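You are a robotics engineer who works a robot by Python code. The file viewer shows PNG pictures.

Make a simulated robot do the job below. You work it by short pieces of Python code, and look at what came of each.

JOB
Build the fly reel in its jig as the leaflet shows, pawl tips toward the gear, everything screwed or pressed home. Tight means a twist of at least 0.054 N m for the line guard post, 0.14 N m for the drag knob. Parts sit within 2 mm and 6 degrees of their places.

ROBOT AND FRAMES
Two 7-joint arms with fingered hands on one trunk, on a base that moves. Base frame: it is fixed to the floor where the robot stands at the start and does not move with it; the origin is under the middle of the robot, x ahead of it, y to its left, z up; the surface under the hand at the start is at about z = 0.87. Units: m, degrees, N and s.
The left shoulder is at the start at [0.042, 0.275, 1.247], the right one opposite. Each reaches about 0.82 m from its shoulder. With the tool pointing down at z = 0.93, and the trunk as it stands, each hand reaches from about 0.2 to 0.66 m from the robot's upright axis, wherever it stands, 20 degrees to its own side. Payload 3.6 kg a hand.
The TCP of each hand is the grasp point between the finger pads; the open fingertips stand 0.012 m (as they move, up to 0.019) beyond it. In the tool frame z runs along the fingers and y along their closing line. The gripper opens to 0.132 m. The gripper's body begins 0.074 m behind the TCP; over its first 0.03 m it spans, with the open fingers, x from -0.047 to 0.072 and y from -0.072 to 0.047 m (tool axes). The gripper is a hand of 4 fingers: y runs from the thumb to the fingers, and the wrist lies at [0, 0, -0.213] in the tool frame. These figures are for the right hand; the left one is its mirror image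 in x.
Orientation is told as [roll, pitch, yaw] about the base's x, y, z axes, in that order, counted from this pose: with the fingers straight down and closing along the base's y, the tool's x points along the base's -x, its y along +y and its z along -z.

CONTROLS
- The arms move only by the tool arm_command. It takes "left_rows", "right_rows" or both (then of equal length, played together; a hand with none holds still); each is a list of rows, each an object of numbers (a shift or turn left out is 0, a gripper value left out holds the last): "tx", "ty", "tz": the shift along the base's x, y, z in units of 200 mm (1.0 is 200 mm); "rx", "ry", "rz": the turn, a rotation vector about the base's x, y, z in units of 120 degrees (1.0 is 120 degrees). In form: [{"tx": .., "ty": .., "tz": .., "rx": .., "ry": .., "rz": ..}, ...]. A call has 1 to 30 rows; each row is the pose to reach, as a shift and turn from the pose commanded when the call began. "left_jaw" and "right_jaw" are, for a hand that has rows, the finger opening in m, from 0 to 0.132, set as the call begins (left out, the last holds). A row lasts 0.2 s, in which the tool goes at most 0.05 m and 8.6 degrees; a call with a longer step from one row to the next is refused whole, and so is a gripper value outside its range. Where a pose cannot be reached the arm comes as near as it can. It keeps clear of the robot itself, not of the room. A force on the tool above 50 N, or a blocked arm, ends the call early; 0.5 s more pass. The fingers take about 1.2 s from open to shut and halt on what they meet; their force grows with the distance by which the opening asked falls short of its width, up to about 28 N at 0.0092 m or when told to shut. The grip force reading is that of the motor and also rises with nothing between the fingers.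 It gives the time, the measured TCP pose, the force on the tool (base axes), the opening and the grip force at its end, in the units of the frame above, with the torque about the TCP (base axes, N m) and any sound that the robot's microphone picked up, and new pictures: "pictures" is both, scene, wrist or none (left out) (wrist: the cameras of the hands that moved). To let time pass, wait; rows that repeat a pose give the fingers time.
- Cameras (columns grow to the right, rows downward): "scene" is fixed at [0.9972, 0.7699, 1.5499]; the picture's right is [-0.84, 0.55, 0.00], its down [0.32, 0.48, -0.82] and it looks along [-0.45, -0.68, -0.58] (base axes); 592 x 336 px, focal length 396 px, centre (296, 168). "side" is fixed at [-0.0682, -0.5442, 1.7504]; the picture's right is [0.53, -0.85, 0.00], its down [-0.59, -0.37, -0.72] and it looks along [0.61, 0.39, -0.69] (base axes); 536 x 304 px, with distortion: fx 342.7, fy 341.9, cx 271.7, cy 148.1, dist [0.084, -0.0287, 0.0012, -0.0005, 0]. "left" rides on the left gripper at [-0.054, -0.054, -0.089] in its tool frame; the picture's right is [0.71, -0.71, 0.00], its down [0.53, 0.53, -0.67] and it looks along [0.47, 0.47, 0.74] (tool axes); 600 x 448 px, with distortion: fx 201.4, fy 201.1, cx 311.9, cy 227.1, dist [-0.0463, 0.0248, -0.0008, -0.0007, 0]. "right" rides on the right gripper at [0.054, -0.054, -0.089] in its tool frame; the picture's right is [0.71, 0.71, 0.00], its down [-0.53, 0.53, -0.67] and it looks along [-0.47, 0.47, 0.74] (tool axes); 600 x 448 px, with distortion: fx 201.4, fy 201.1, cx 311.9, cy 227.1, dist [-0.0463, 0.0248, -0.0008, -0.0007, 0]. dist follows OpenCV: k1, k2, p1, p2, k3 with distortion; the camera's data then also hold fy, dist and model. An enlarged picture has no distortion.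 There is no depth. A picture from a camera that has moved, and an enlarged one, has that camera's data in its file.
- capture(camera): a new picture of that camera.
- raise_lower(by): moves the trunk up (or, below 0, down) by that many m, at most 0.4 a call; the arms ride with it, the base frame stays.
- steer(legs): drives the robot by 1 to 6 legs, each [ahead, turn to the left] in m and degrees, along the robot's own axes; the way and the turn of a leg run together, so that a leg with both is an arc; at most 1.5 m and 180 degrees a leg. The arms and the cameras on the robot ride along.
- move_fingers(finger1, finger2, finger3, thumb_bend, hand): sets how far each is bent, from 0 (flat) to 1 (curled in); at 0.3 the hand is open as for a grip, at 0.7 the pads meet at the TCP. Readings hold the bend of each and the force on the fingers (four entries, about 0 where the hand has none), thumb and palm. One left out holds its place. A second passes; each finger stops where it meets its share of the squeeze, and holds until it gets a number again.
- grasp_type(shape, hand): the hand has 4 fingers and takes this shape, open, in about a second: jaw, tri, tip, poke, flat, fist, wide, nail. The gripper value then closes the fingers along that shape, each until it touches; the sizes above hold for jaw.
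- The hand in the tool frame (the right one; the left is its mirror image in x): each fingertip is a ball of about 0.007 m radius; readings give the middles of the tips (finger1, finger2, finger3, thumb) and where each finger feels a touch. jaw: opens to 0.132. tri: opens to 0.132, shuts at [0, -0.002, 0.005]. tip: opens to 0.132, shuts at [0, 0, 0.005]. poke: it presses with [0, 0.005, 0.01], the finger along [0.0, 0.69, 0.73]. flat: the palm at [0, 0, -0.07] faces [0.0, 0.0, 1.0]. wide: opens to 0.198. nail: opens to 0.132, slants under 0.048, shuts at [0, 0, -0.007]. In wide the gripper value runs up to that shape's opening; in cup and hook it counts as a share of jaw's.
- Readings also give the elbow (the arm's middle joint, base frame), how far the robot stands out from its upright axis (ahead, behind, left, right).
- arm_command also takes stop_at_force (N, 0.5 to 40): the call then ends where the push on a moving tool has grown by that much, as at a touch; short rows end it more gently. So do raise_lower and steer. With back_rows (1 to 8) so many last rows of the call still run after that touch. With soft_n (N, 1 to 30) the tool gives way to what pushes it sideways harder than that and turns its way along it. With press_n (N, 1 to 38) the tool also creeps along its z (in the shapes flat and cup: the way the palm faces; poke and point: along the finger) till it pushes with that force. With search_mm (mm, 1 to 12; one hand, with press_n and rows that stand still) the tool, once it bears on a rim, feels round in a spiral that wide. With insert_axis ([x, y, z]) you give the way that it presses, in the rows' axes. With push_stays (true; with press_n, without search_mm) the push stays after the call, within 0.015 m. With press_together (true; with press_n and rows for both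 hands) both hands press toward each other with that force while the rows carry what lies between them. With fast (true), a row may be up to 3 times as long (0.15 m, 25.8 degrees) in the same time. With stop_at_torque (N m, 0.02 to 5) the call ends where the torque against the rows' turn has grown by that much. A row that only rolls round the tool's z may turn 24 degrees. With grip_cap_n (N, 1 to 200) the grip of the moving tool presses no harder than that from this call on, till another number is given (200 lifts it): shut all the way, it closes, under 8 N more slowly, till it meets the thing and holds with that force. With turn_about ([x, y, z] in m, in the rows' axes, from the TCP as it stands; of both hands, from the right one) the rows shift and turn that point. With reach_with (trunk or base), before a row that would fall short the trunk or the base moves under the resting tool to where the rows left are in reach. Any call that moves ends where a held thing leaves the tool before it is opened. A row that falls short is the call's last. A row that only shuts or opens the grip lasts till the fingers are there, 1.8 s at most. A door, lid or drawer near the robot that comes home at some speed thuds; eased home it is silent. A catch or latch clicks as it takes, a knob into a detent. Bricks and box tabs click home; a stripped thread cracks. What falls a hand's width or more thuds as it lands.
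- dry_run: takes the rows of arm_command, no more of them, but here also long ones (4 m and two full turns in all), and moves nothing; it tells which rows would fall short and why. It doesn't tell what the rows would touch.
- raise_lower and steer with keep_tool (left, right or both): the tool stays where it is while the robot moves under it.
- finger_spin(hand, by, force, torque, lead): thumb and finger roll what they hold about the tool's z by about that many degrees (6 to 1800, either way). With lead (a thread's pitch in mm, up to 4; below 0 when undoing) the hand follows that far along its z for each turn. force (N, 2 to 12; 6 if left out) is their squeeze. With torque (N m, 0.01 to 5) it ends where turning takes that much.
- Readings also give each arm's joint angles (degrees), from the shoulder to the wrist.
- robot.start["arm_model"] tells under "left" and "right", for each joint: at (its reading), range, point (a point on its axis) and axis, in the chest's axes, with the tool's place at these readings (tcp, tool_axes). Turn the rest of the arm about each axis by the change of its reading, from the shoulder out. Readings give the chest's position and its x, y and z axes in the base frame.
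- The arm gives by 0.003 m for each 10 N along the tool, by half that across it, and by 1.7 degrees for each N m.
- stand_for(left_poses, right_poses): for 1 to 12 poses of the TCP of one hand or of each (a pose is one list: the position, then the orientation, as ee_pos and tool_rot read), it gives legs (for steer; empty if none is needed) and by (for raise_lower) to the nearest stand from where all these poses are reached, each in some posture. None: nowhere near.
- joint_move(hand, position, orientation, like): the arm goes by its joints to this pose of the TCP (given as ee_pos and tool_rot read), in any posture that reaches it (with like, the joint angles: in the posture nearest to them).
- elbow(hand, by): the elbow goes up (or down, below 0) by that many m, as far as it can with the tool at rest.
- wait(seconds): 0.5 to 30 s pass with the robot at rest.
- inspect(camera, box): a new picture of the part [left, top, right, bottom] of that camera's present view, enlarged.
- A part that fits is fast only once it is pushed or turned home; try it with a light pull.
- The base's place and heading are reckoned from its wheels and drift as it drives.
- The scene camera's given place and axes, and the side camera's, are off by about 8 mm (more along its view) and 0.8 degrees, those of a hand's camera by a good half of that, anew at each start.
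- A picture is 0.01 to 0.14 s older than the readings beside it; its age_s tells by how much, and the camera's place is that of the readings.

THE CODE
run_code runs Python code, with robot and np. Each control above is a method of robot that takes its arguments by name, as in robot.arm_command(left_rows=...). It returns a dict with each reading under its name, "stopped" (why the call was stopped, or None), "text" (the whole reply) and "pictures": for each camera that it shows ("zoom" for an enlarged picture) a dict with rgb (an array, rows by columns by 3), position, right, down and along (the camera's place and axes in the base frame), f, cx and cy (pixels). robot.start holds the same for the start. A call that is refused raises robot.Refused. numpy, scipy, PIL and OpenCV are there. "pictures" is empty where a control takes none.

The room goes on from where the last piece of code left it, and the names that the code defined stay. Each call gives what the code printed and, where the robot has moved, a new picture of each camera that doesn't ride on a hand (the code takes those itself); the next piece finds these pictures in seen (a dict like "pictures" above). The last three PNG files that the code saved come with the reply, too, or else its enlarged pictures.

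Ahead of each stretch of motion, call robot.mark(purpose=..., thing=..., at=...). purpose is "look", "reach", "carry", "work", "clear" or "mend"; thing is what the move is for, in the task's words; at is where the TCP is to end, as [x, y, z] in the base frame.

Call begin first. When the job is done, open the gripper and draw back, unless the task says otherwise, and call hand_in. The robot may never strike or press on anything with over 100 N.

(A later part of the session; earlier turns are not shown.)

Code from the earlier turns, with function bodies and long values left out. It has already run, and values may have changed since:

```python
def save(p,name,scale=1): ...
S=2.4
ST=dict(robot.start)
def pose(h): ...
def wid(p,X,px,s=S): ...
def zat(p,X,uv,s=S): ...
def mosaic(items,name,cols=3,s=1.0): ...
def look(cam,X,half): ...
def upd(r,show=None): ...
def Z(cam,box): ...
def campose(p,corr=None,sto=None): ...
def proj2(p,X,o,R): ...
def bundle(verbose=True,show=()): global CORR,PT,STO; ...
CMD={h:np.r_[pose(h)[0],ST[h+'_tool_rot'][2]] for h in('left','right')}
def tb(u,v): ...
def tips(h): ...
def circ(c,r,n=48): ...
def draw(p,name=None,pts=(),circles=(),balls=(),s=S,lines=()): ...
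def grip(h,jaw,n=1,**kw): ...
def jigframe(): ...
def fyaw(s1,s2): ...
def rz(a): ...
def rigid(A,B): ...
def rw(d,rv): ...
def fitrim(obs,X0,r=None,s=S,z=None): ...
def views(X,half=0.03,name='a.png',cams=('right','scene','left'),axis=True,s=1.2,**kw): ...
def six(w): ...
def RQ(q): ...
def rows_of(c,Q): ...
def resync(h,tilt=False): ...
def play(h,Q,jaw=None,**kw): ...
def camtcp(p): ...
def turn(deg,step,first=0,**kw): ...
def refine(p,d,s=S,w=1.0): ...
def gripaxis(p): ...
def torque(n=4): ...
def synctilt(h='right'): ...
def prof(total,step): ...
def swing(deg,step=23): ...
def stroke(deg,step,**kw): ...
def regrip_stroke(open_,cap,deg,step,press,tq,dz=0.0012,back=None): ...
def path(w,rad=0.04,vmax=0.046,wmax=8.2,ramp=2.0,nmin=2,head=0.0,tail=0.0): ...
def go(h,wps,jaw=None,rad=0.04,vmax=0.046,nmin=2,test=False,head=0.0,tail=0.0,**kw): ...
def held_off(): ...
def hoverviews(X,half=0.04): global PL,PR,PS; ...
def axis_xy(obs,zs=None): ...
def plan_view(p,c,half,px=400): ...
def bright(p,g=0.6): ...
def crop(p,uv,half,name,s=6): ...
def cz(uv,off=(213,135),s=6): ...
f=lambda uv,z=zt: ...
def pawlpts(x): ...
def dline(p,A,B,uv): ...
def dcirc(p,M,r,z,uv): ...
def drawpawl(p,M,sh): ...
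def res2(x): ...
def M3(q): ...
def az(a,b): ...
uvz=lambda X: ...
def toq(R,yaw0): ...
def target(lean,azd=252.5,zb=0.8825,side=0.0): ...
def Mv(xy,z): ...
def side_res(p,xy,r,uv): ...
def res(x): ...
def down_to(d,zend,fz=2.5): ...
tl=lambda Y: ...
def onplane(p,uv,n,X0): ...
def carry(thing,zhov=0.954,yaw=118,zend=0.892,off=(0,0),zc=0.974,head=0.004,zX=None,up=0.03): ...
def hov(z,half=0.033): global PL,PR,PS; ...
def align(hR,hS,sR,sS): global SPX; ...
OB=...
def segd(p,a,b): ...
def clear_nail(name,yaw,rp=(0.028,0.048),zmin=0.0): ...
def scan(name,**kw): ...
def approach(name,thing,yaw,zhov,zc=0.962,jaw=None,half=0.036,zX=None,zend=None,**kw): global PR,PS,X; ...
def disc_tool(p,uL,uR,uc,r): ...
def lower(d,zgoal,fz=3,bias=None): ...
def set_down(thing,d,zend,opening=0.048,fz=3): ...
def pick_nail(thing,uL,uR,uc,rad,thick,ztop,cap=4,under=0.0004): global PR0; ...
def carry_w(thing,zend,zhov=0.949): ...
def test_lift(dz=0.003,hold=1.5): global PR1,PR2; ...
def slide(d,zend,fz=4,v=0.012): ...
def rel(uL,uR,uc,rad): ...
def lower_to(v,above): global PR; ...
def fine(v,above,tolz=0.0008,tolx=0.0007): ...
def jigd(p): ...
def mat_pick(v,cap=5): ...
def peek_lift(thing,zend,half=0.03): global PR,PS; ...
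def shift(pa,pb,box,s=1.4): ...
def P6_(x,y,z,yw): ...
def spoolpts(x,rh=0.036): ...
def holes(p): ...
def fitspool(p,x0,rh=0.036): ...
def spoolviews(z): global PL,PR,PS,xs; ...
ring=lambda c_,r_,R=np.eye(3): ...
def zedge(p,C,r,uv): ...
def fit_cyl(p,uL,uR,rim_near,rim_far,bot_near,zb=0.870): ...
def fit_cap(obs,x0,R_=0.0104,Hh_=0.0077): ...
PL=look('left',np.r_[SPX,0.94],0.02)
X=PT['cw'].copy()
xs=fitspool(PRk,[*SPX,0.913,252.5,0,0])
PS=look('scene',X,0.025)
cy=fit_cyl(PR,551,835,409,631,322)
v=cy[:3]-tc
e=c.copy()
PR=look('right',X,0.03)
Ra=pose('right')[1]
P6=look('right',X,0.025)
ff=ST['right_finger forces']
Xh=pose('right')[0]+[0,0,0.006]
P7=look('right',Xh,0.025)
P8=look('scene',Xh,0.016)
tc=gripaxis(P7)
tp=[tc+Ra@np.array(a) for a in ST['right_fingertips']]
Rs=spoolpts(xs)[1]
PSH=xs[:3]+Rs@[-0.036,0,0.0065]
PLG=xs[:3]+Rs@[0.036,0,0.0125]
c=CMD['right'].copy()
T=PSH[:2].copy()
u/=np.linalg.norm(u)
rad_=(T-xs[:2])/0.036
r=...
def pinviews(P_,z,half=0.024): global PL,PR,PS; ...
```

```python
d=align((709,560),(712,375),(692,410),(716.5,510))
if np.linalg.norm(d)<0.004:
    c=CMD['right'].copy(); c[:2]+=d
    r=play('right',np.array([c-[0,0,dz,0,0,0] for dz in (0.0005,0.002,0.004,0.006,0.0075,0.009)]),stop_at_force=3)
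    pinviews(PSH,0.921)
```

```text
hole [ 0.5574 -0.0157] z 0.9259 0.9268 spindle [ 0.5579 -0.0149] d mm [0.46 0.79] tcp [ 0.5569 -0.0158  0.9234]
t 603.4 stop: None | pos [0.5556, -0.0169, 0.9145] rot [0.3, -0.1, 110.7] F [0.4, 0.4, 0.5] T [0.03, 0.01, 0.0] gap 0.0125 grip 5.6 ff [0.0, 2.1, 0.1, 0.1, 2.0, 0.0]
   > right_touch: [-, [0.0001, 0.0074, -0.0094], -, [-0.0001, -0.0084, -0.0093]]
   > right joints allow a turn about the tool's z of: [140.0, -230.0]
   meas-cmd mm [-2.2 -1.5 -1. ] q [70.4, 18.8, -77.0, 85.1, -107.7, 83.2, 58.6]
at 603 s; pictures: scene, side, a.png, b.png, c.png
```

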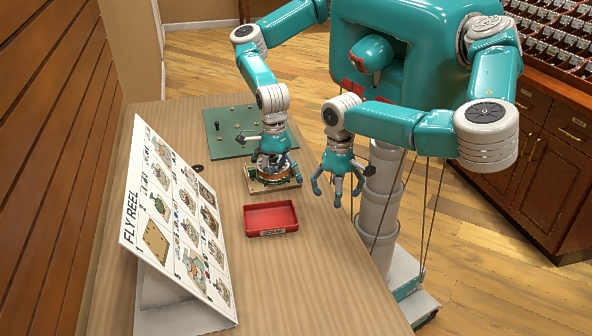

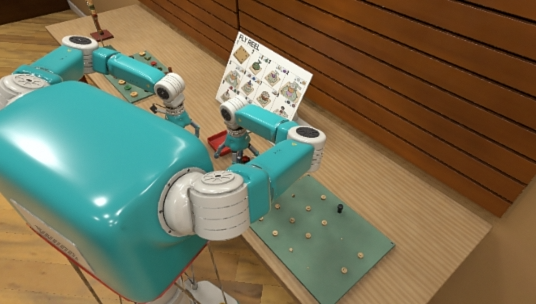

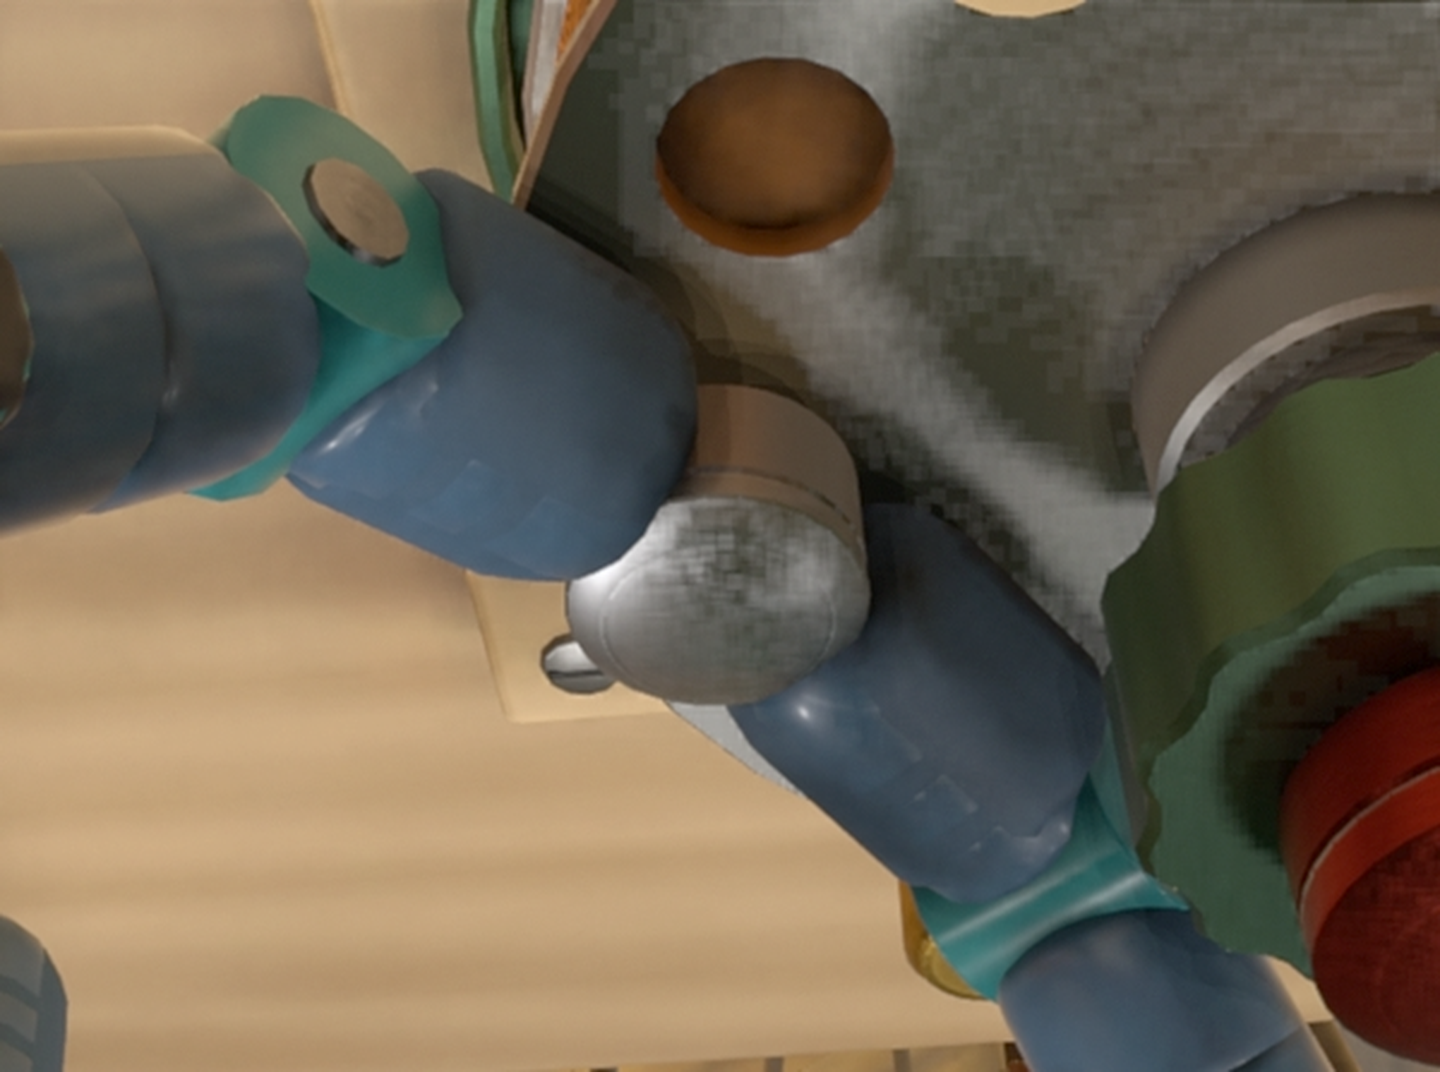

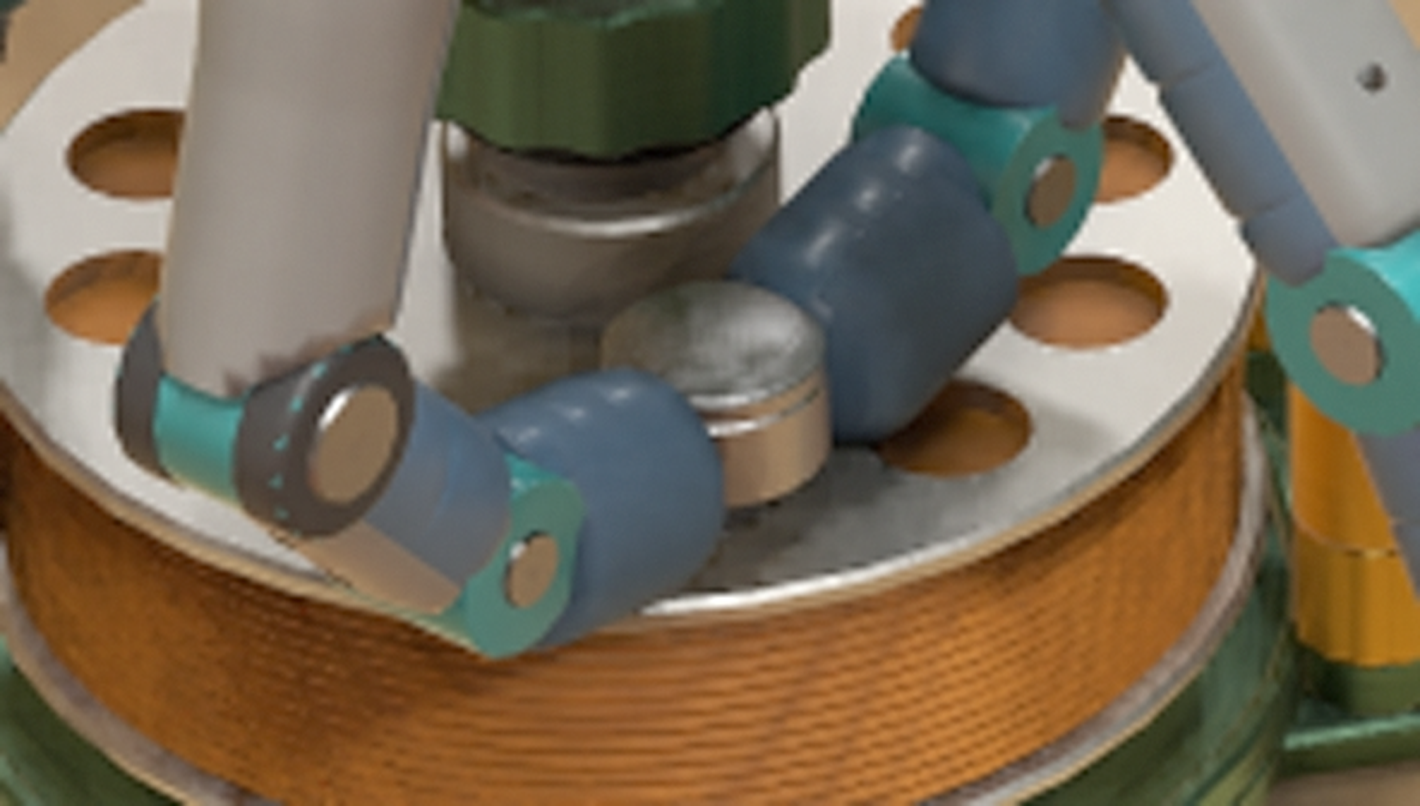

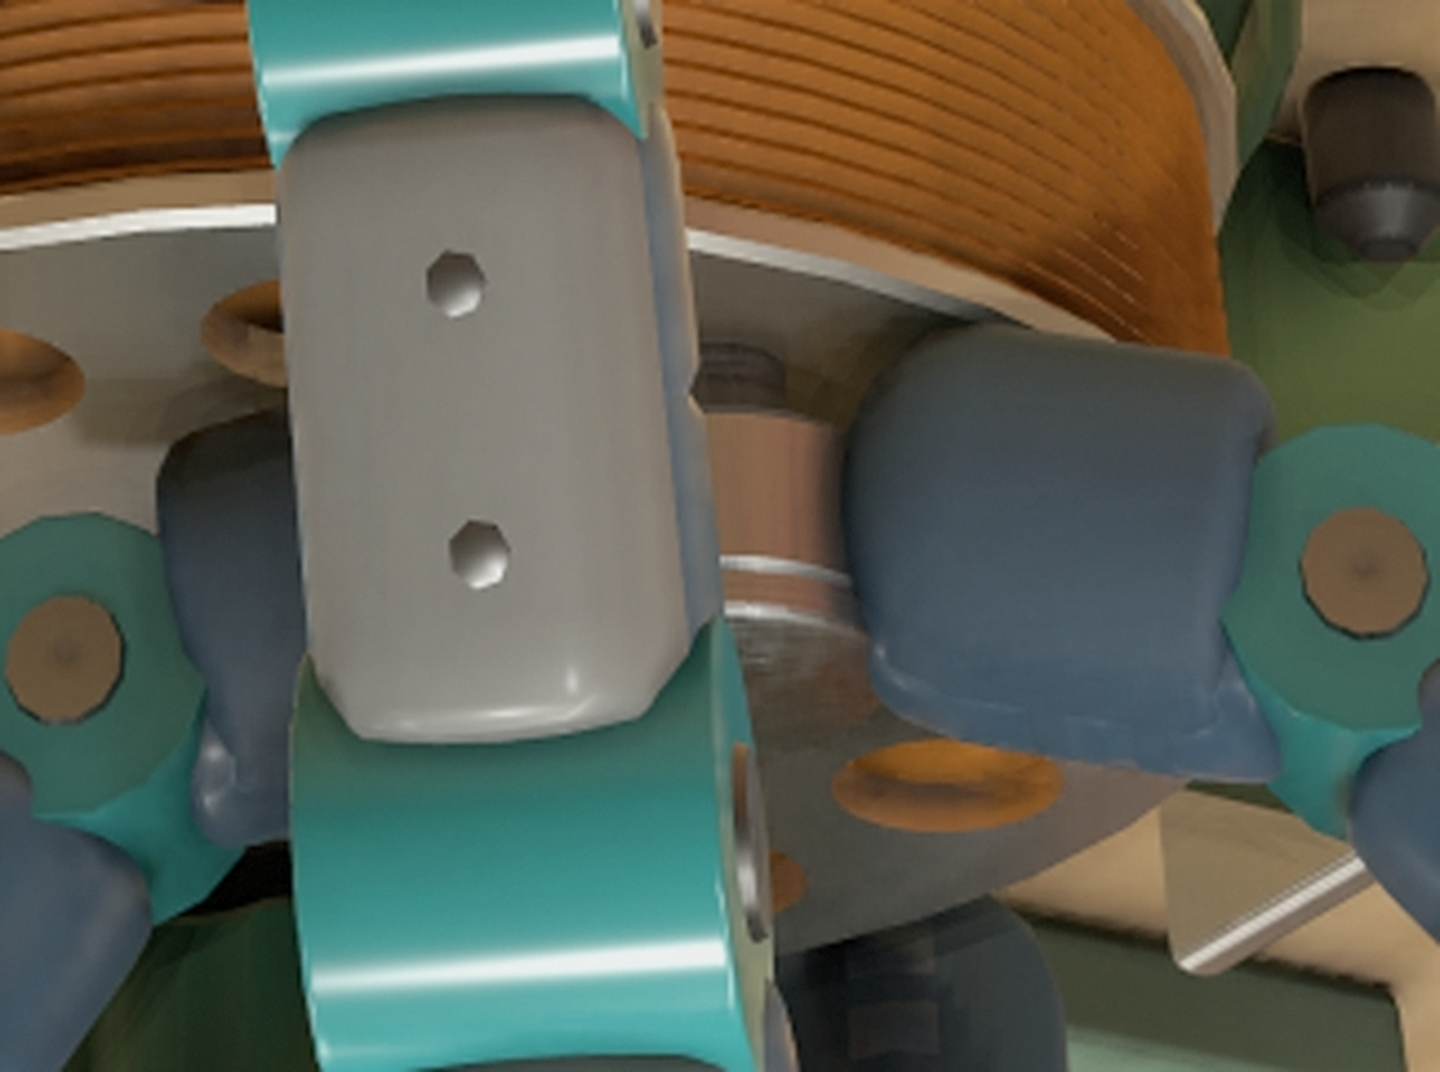

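```python
c=CMD['right'].copy(); c[0]+=0.0004
r=play('right',np.array([c-[0,0,dz,0,0,0] for dz in (0.001,0.002)]),stop_at_force=3); print(r['right_fingertips'])
pinviews(PSH,0.921)
```

```text
t 604.1 stop: None | pos [0.5587, -0.0166, 0.9128] rot [0.3, -0.1, 110.7] F [-1.1, 0.1, 0.4] T [-0.03, -0.02, -0.02] gap 0.0119 grip 4.7 ff [0.1, 2.7, 0.1, 0.0, 2.7, 0.0]
   > right_touch: [-, [-0.0001, 0.0076, -0.0086], -, [-0.0007, -0.0084, -0.0089]]
   > right joints allow a turn about the tool's z of: [140.0, -230.0]
   meas-cmd mm [ 0.5 -1.2 -0.7] q [70.3, 18.9, -77.0, 84.8, -107.7, 83.0, 58.3]
[[0.0792, 0.0002, 0.0025], [-0.0004, 0.0109, -0.0085], [-0.079, -0.0004, 0.0023], [0.0004, -0.0107, -0.0084]]
at 604 s; pictures: scene, side, a.png, b.png, c.png
```

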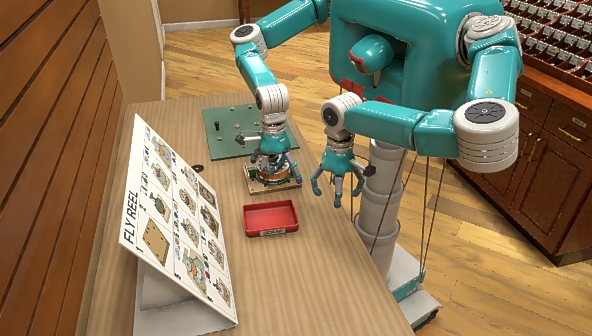

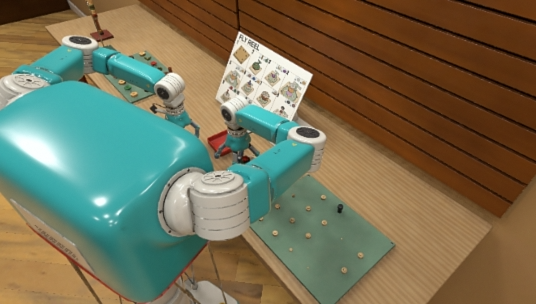

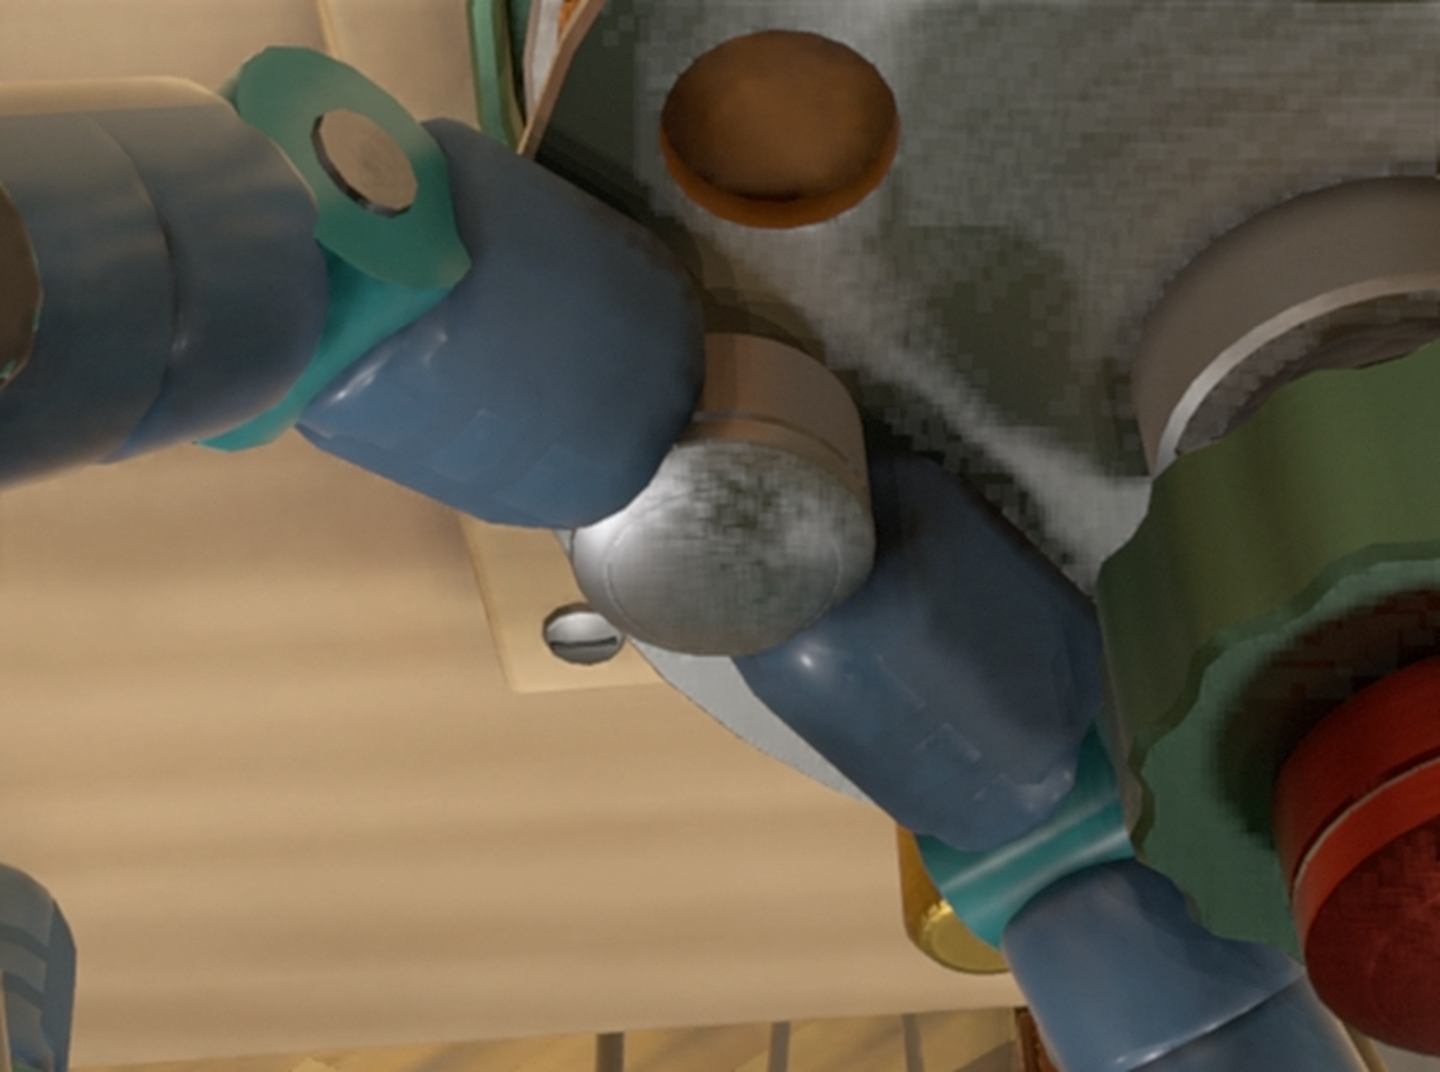

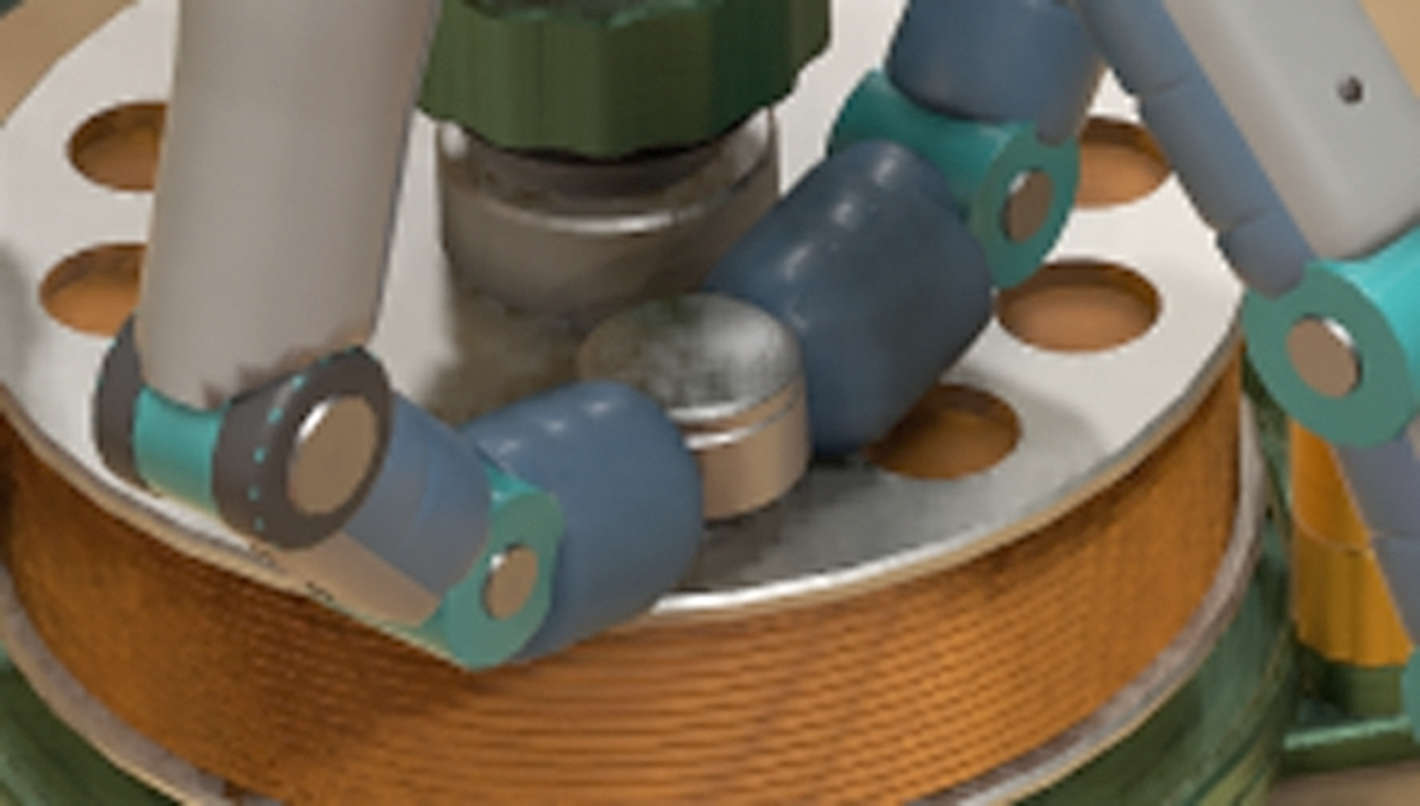

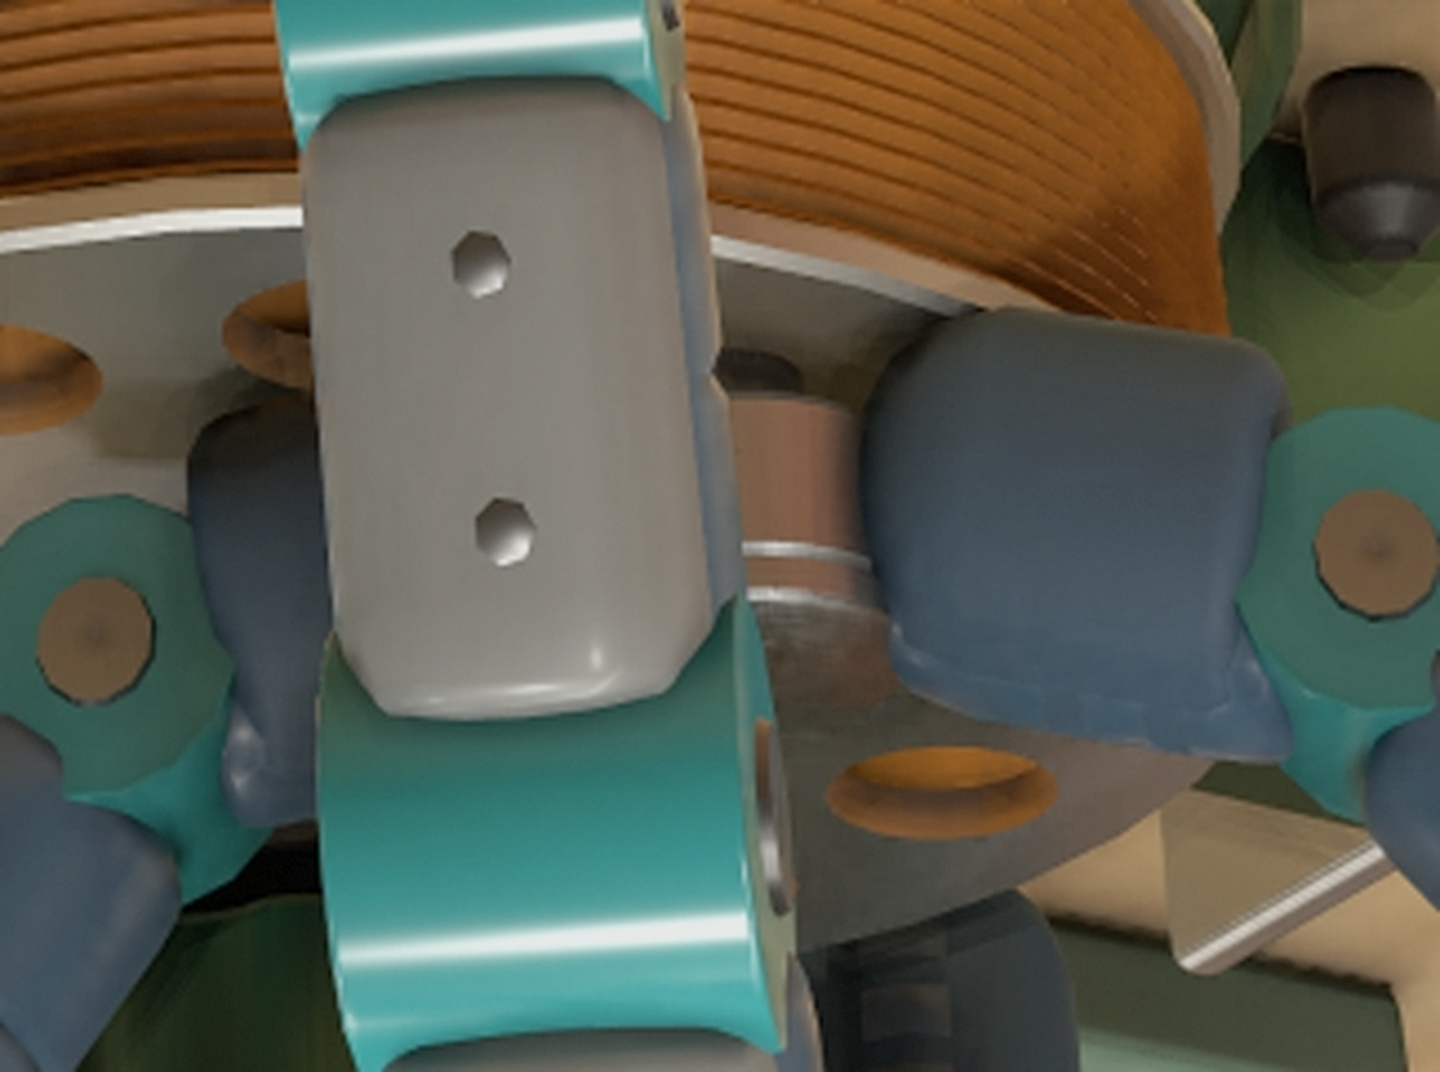

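```python
import inspect as _i
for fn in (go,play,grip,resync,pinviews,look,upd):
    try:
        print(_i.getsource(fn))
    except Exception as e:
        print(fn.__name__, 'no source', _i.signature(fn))
print(CMD)
print(ST['right'] if isinstance(ST,dict) and 'right' in ST else ST)
pinviews(PSH,0.918,0.03)
```

```text
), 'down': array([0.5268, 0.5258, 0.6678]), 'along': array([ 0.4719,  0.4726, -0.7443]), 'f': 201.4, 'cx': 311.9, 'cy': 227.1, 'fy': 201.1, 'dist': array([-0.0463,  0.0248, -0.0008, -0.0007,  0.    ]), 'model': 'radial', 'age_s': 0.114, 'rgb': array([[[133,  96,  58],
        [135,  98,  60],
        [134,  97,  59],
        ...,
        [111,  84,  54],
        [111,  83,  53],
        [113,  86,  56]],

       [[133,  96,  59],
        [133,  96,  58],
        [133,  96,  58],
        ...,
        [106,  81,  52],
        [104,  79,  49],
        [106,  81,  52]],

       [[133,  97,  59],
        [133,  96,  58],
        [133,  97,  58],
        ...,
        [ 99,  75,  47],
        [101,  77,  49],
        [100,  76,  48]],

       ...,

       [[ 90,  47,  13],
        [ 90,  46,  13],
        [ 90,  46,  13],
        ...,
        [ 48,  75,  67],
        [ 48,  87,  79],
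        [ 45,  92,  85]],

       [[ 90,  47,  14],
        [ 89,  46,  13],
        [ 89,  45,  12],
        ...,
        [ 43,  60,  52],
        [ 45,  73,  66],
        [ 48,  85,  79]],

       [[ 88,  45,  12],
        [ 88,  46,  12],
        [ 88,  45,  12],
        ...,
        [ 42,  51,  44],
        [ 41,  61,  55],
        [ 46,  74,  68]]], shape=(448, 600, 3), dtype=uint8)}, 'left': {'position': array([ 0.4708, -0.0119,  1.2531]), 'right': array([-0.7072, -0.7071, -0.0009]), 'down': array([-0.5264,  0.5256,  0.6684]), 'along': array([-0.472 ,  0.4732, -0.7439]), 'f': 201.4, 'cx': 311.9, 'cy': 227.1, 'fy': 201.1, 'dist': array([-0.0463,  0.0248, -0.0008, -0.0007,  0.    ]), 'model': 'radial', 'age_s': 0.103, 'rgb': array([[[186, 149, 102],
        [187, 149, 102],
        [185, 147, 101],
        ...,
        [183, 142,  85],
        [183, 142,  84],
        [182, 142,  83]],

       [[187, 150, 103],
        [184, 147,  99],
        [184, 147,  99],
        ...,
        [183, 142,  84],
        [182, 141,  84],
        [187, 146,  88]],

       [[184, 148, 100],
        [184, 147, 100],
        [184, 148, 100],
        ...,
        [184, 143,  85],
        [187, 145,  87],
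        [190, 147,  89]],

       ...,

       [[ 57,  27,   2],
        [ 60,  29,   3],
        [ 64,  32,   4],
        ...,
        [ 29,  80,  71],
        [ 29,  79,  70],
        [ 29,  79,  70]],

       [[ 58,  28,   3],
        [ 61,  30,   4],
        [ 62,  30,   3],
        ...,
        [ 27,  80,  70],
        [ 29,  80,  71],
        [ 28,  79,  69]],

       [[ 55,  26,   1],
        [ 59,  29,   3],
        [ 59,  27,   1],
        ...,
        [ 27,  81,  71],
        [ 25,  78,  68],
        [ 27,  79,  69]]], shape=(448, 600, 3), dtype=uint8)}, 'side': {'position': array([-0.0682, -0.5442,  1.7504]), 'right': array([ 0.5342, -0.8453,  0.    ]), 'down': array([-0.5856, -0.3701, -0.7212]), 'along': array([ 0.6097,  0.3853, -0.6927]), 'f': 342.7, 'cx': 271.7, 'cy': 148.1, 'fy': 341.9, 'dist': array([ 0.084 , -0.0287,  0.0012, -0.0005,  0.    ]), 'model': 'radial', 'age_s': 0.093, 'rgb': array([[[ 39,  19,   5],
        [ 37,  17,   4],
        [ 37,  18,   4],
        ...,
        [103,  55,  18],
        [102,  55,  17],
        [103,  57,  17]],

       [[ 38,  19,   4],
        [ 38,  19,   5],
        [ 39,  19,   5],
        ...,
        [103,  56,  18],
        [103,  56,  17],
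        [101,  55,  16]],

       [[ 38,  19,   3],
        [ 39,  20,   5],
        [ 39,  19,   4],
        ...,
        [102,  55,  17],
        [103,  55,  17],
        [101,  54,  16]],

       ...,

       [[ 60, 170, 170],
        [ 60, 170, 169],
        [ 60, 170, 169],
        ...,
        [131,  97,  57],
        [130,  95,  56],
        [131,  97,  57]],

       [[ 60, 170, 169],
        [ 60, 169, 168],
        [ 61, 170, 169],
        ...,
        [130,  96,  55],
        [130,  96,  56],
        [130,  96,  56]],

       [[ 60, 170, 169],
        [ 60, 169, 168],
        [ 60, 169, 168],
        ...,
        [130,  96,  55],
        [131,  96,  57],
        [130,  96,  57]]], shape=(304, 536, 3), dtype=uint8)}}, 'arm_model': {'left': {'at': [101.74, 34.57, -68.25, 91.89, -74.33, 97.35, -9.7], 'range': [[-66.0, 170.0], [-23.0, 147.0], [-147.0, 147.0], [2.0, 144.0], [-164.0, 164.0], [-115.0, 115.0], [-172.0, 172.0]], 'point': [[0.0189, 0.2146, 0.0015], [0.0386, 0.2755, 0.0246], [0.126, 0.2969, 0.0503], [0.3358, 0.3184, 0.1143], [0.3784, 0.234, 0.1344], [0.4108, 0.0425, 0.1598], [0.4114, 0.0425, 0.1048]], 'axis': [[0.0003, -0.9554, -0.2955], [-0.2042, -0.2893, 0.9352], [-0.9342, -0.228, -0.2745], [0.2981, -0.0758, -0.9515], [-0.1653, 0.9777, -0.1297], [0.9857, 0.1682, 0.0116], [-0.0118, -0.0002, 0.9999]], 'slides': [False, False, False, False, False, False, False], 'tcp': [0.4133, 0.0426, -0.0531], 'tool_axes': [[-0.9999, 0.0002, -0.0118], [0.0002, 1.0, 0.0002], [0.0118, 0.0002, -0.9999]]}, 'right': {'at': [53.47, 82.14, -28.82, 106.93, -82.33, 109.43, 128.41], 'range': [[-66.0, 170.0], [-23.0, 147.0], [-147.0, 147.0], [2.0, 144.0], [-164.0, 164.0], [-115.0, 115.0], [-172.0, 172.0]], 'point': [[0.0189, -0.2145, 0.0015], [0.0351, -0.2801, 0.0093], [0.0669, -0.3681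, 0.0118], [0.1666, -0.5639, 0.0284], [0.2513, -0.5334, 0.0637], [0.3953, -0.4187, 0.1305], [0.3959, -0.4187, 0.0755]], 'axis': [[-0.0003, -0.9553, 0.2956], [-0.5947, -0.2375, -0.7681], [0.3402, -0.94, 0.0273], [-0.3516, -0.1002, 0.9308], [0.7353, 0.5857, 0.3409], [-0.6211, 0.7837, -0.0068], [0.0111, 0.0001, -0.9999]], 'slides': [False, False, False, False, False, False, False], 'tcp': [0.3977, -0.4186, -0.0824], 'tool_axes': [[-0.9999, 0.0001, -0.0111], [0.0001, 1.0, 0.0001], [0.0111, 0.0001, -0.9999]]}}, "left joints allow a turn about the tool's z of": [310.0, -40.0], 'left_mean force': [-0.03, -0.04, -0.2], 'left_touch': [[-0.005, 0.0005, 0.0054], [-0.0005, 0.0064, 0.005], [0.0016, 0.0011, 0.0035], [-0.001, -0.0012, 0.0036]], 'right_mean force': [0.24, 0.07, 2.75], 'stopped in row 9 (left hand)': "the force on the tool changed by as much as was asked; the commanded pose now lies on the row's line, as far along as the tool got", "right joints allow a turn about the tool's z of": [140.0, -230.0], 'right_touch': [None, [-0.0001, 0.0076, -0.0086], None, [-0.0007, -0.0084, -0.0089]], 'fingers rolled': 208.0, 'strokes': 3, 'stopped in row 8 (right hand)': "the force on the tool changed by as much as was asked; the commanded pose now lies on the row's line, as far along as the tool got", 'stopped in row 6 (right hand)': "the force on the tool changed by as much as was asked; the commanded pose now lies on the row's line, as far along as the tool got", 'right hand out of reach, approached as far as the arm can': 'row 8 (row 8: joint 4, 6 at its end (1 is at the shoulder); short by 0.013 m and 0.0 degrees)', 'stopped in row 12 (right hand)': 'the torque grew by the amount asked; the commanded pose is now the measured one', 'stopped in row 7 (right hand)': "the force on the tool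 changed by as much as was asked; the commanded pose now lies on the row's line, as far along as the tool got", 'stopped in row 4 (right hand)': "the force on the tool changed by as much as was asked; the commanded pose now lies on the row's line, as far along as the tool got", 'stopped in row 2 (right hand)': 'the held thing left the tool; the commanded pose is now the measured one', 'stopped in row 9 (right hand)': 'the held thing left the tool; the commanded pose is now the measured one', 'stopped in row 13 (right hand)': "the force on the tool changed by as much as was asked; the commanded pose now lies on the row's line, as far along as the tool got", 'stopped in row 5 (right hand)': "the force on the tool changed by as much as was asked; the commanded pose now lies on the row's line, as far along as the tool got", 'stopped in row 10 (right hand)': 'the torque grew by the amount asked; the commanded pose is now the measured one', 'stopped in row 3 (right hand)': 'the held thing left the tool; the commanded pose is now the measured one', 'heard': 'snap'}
at 604 s; pictures: a.png, b.png, c.png
```

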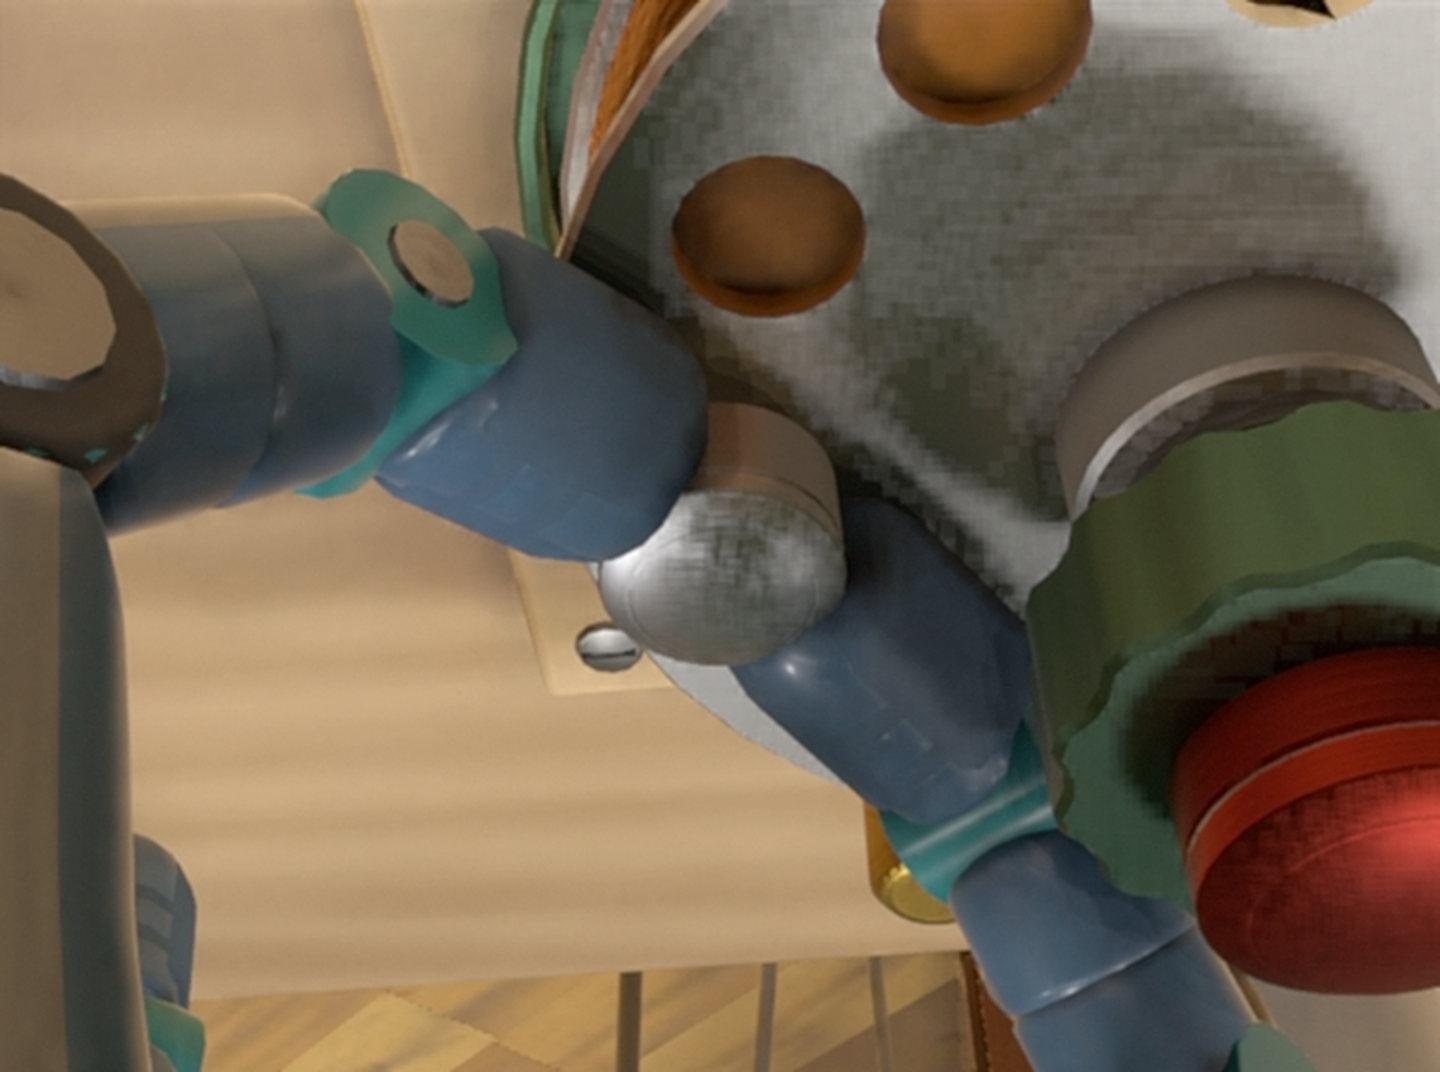

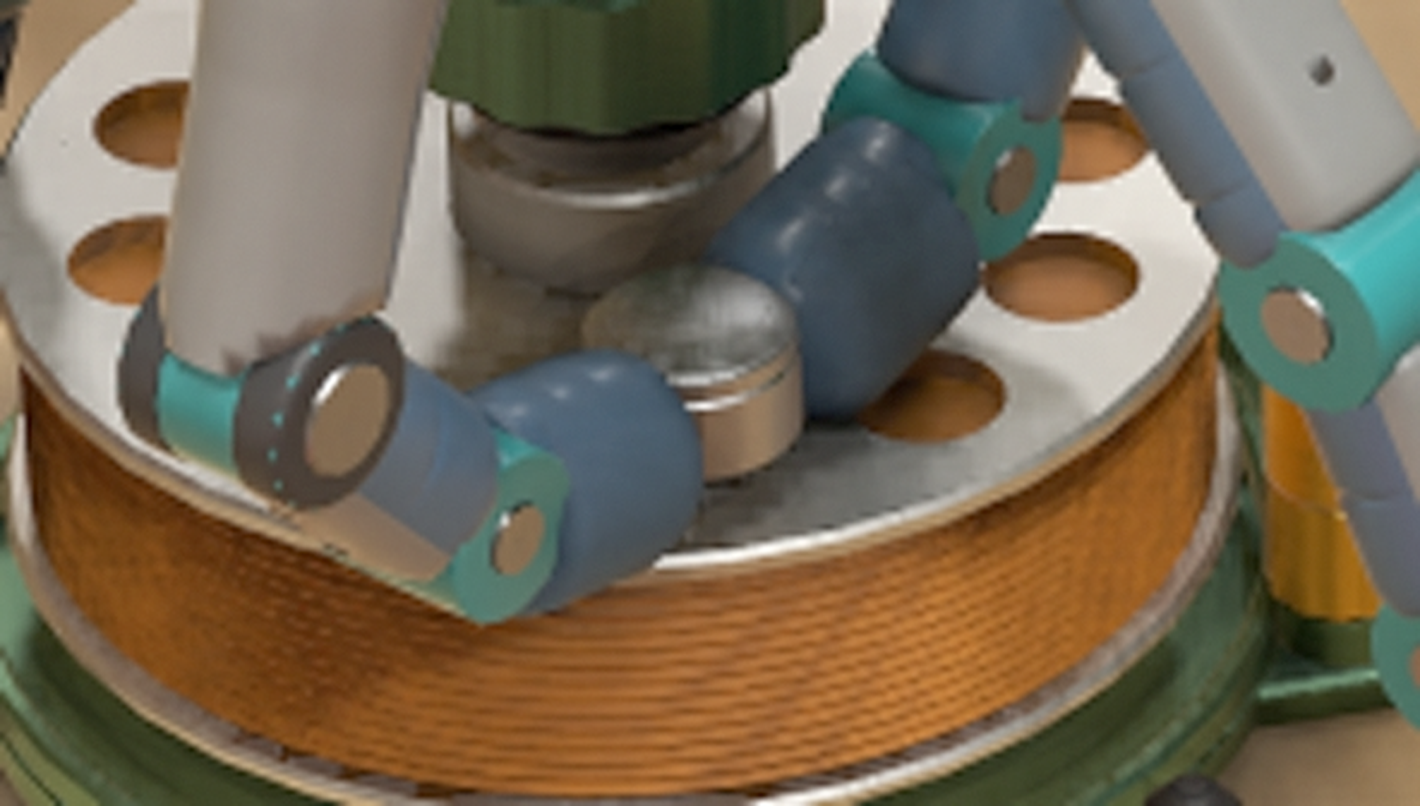

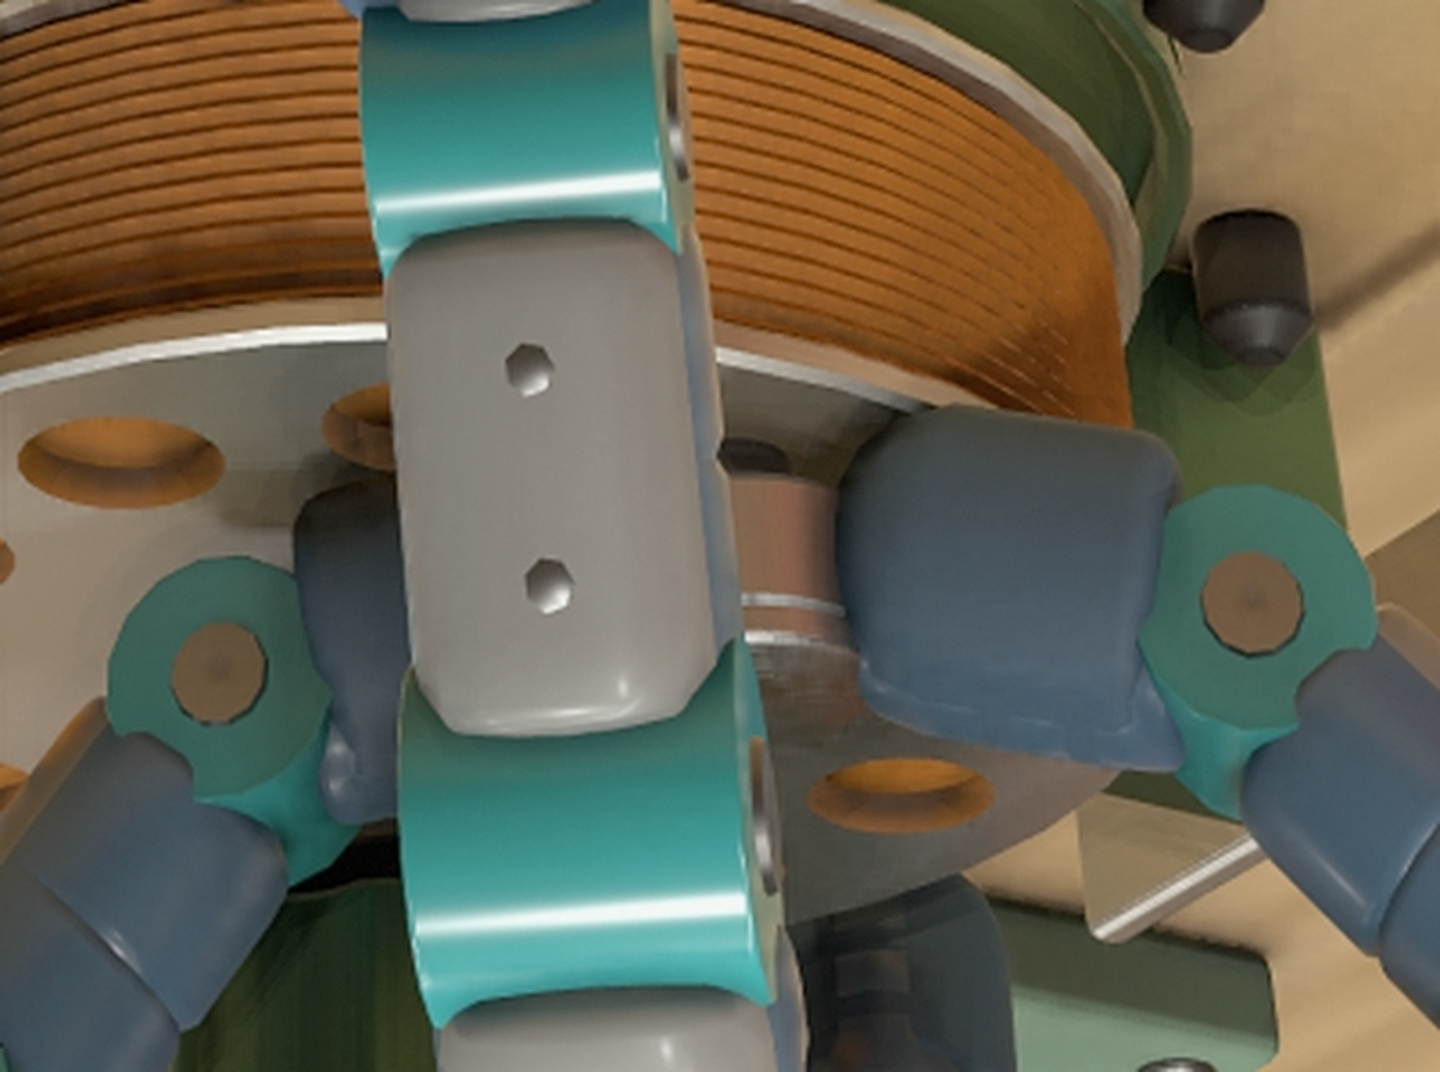

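```python
robot.mark(purpose='reach',thing='counterweight (top, to press it home)',at=[0.558,-0.016,0.930])
r=grip('right',0.025,grip_cap_n=200)
c=CMD['right'].copy()
r=play('right',np.array([c+[0,0,0.003,0,0,0],c+[0,0,0.009,0,0,0],c+[0,0,0.015,0,0,0],c+[0,0,0.017,0,0,0]]))
print(r['right_fingertips'])
pinviews(PSH,0.92,0.026)
```

```text
t 605.6 stop: None | pos [0.5586, -0.0166, 0.9126] rot [0.3, -0.1, 110.7] F [0.3, -0.1, 0.2] T [0.0, -0.02, 0.0] gap 0.0241 grip 0.0 ff [0.0, 0.1, 0.1, 0.0, 0.1, 0.1]
   > left_mean force: [0.0, -0.21, -0.11]
   > right_mean force: [-0.13, 0.1, 0.1]
   > right joints allow a turn about the tool's z of: [140.0, -230.0]
   tips mm [[95.7, 0.3, -9.1], [0.3, 18.8, -6.8], [-95.3, 0.2, -9.1], [-0.5, -18.9, -7.3]]
t 606.7 stop: None | pos [0.5574, -0.0162, 0.9299] rot [0.3, 0.0, 110.7] F [0.2, -0.7, 0.1] T [0.0, 0.0, -0.02] gap 0.0242 grip 0.0 ff [0.1, 0.0, 0.0, 0.2, 0.1, 0.1]
   > right joints allow a turn about the tool's z of: [130.0, -230.0]
   meas-cmd mm [-0.8 -0.8 -0.6] q [71.6, 19.6, -76.0, 86.4, -106.5, 84.5, 59.2]
[[0.0957, 0.0003, -0.0091], [0.0003, 0.0188, -0.0068], [-0.0957, -0.0001, -0.0099], [-0.0005, -0.0189, -0.0073]]
at 607 s; pictures: scene, side, a.png, b.png, c.png
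```

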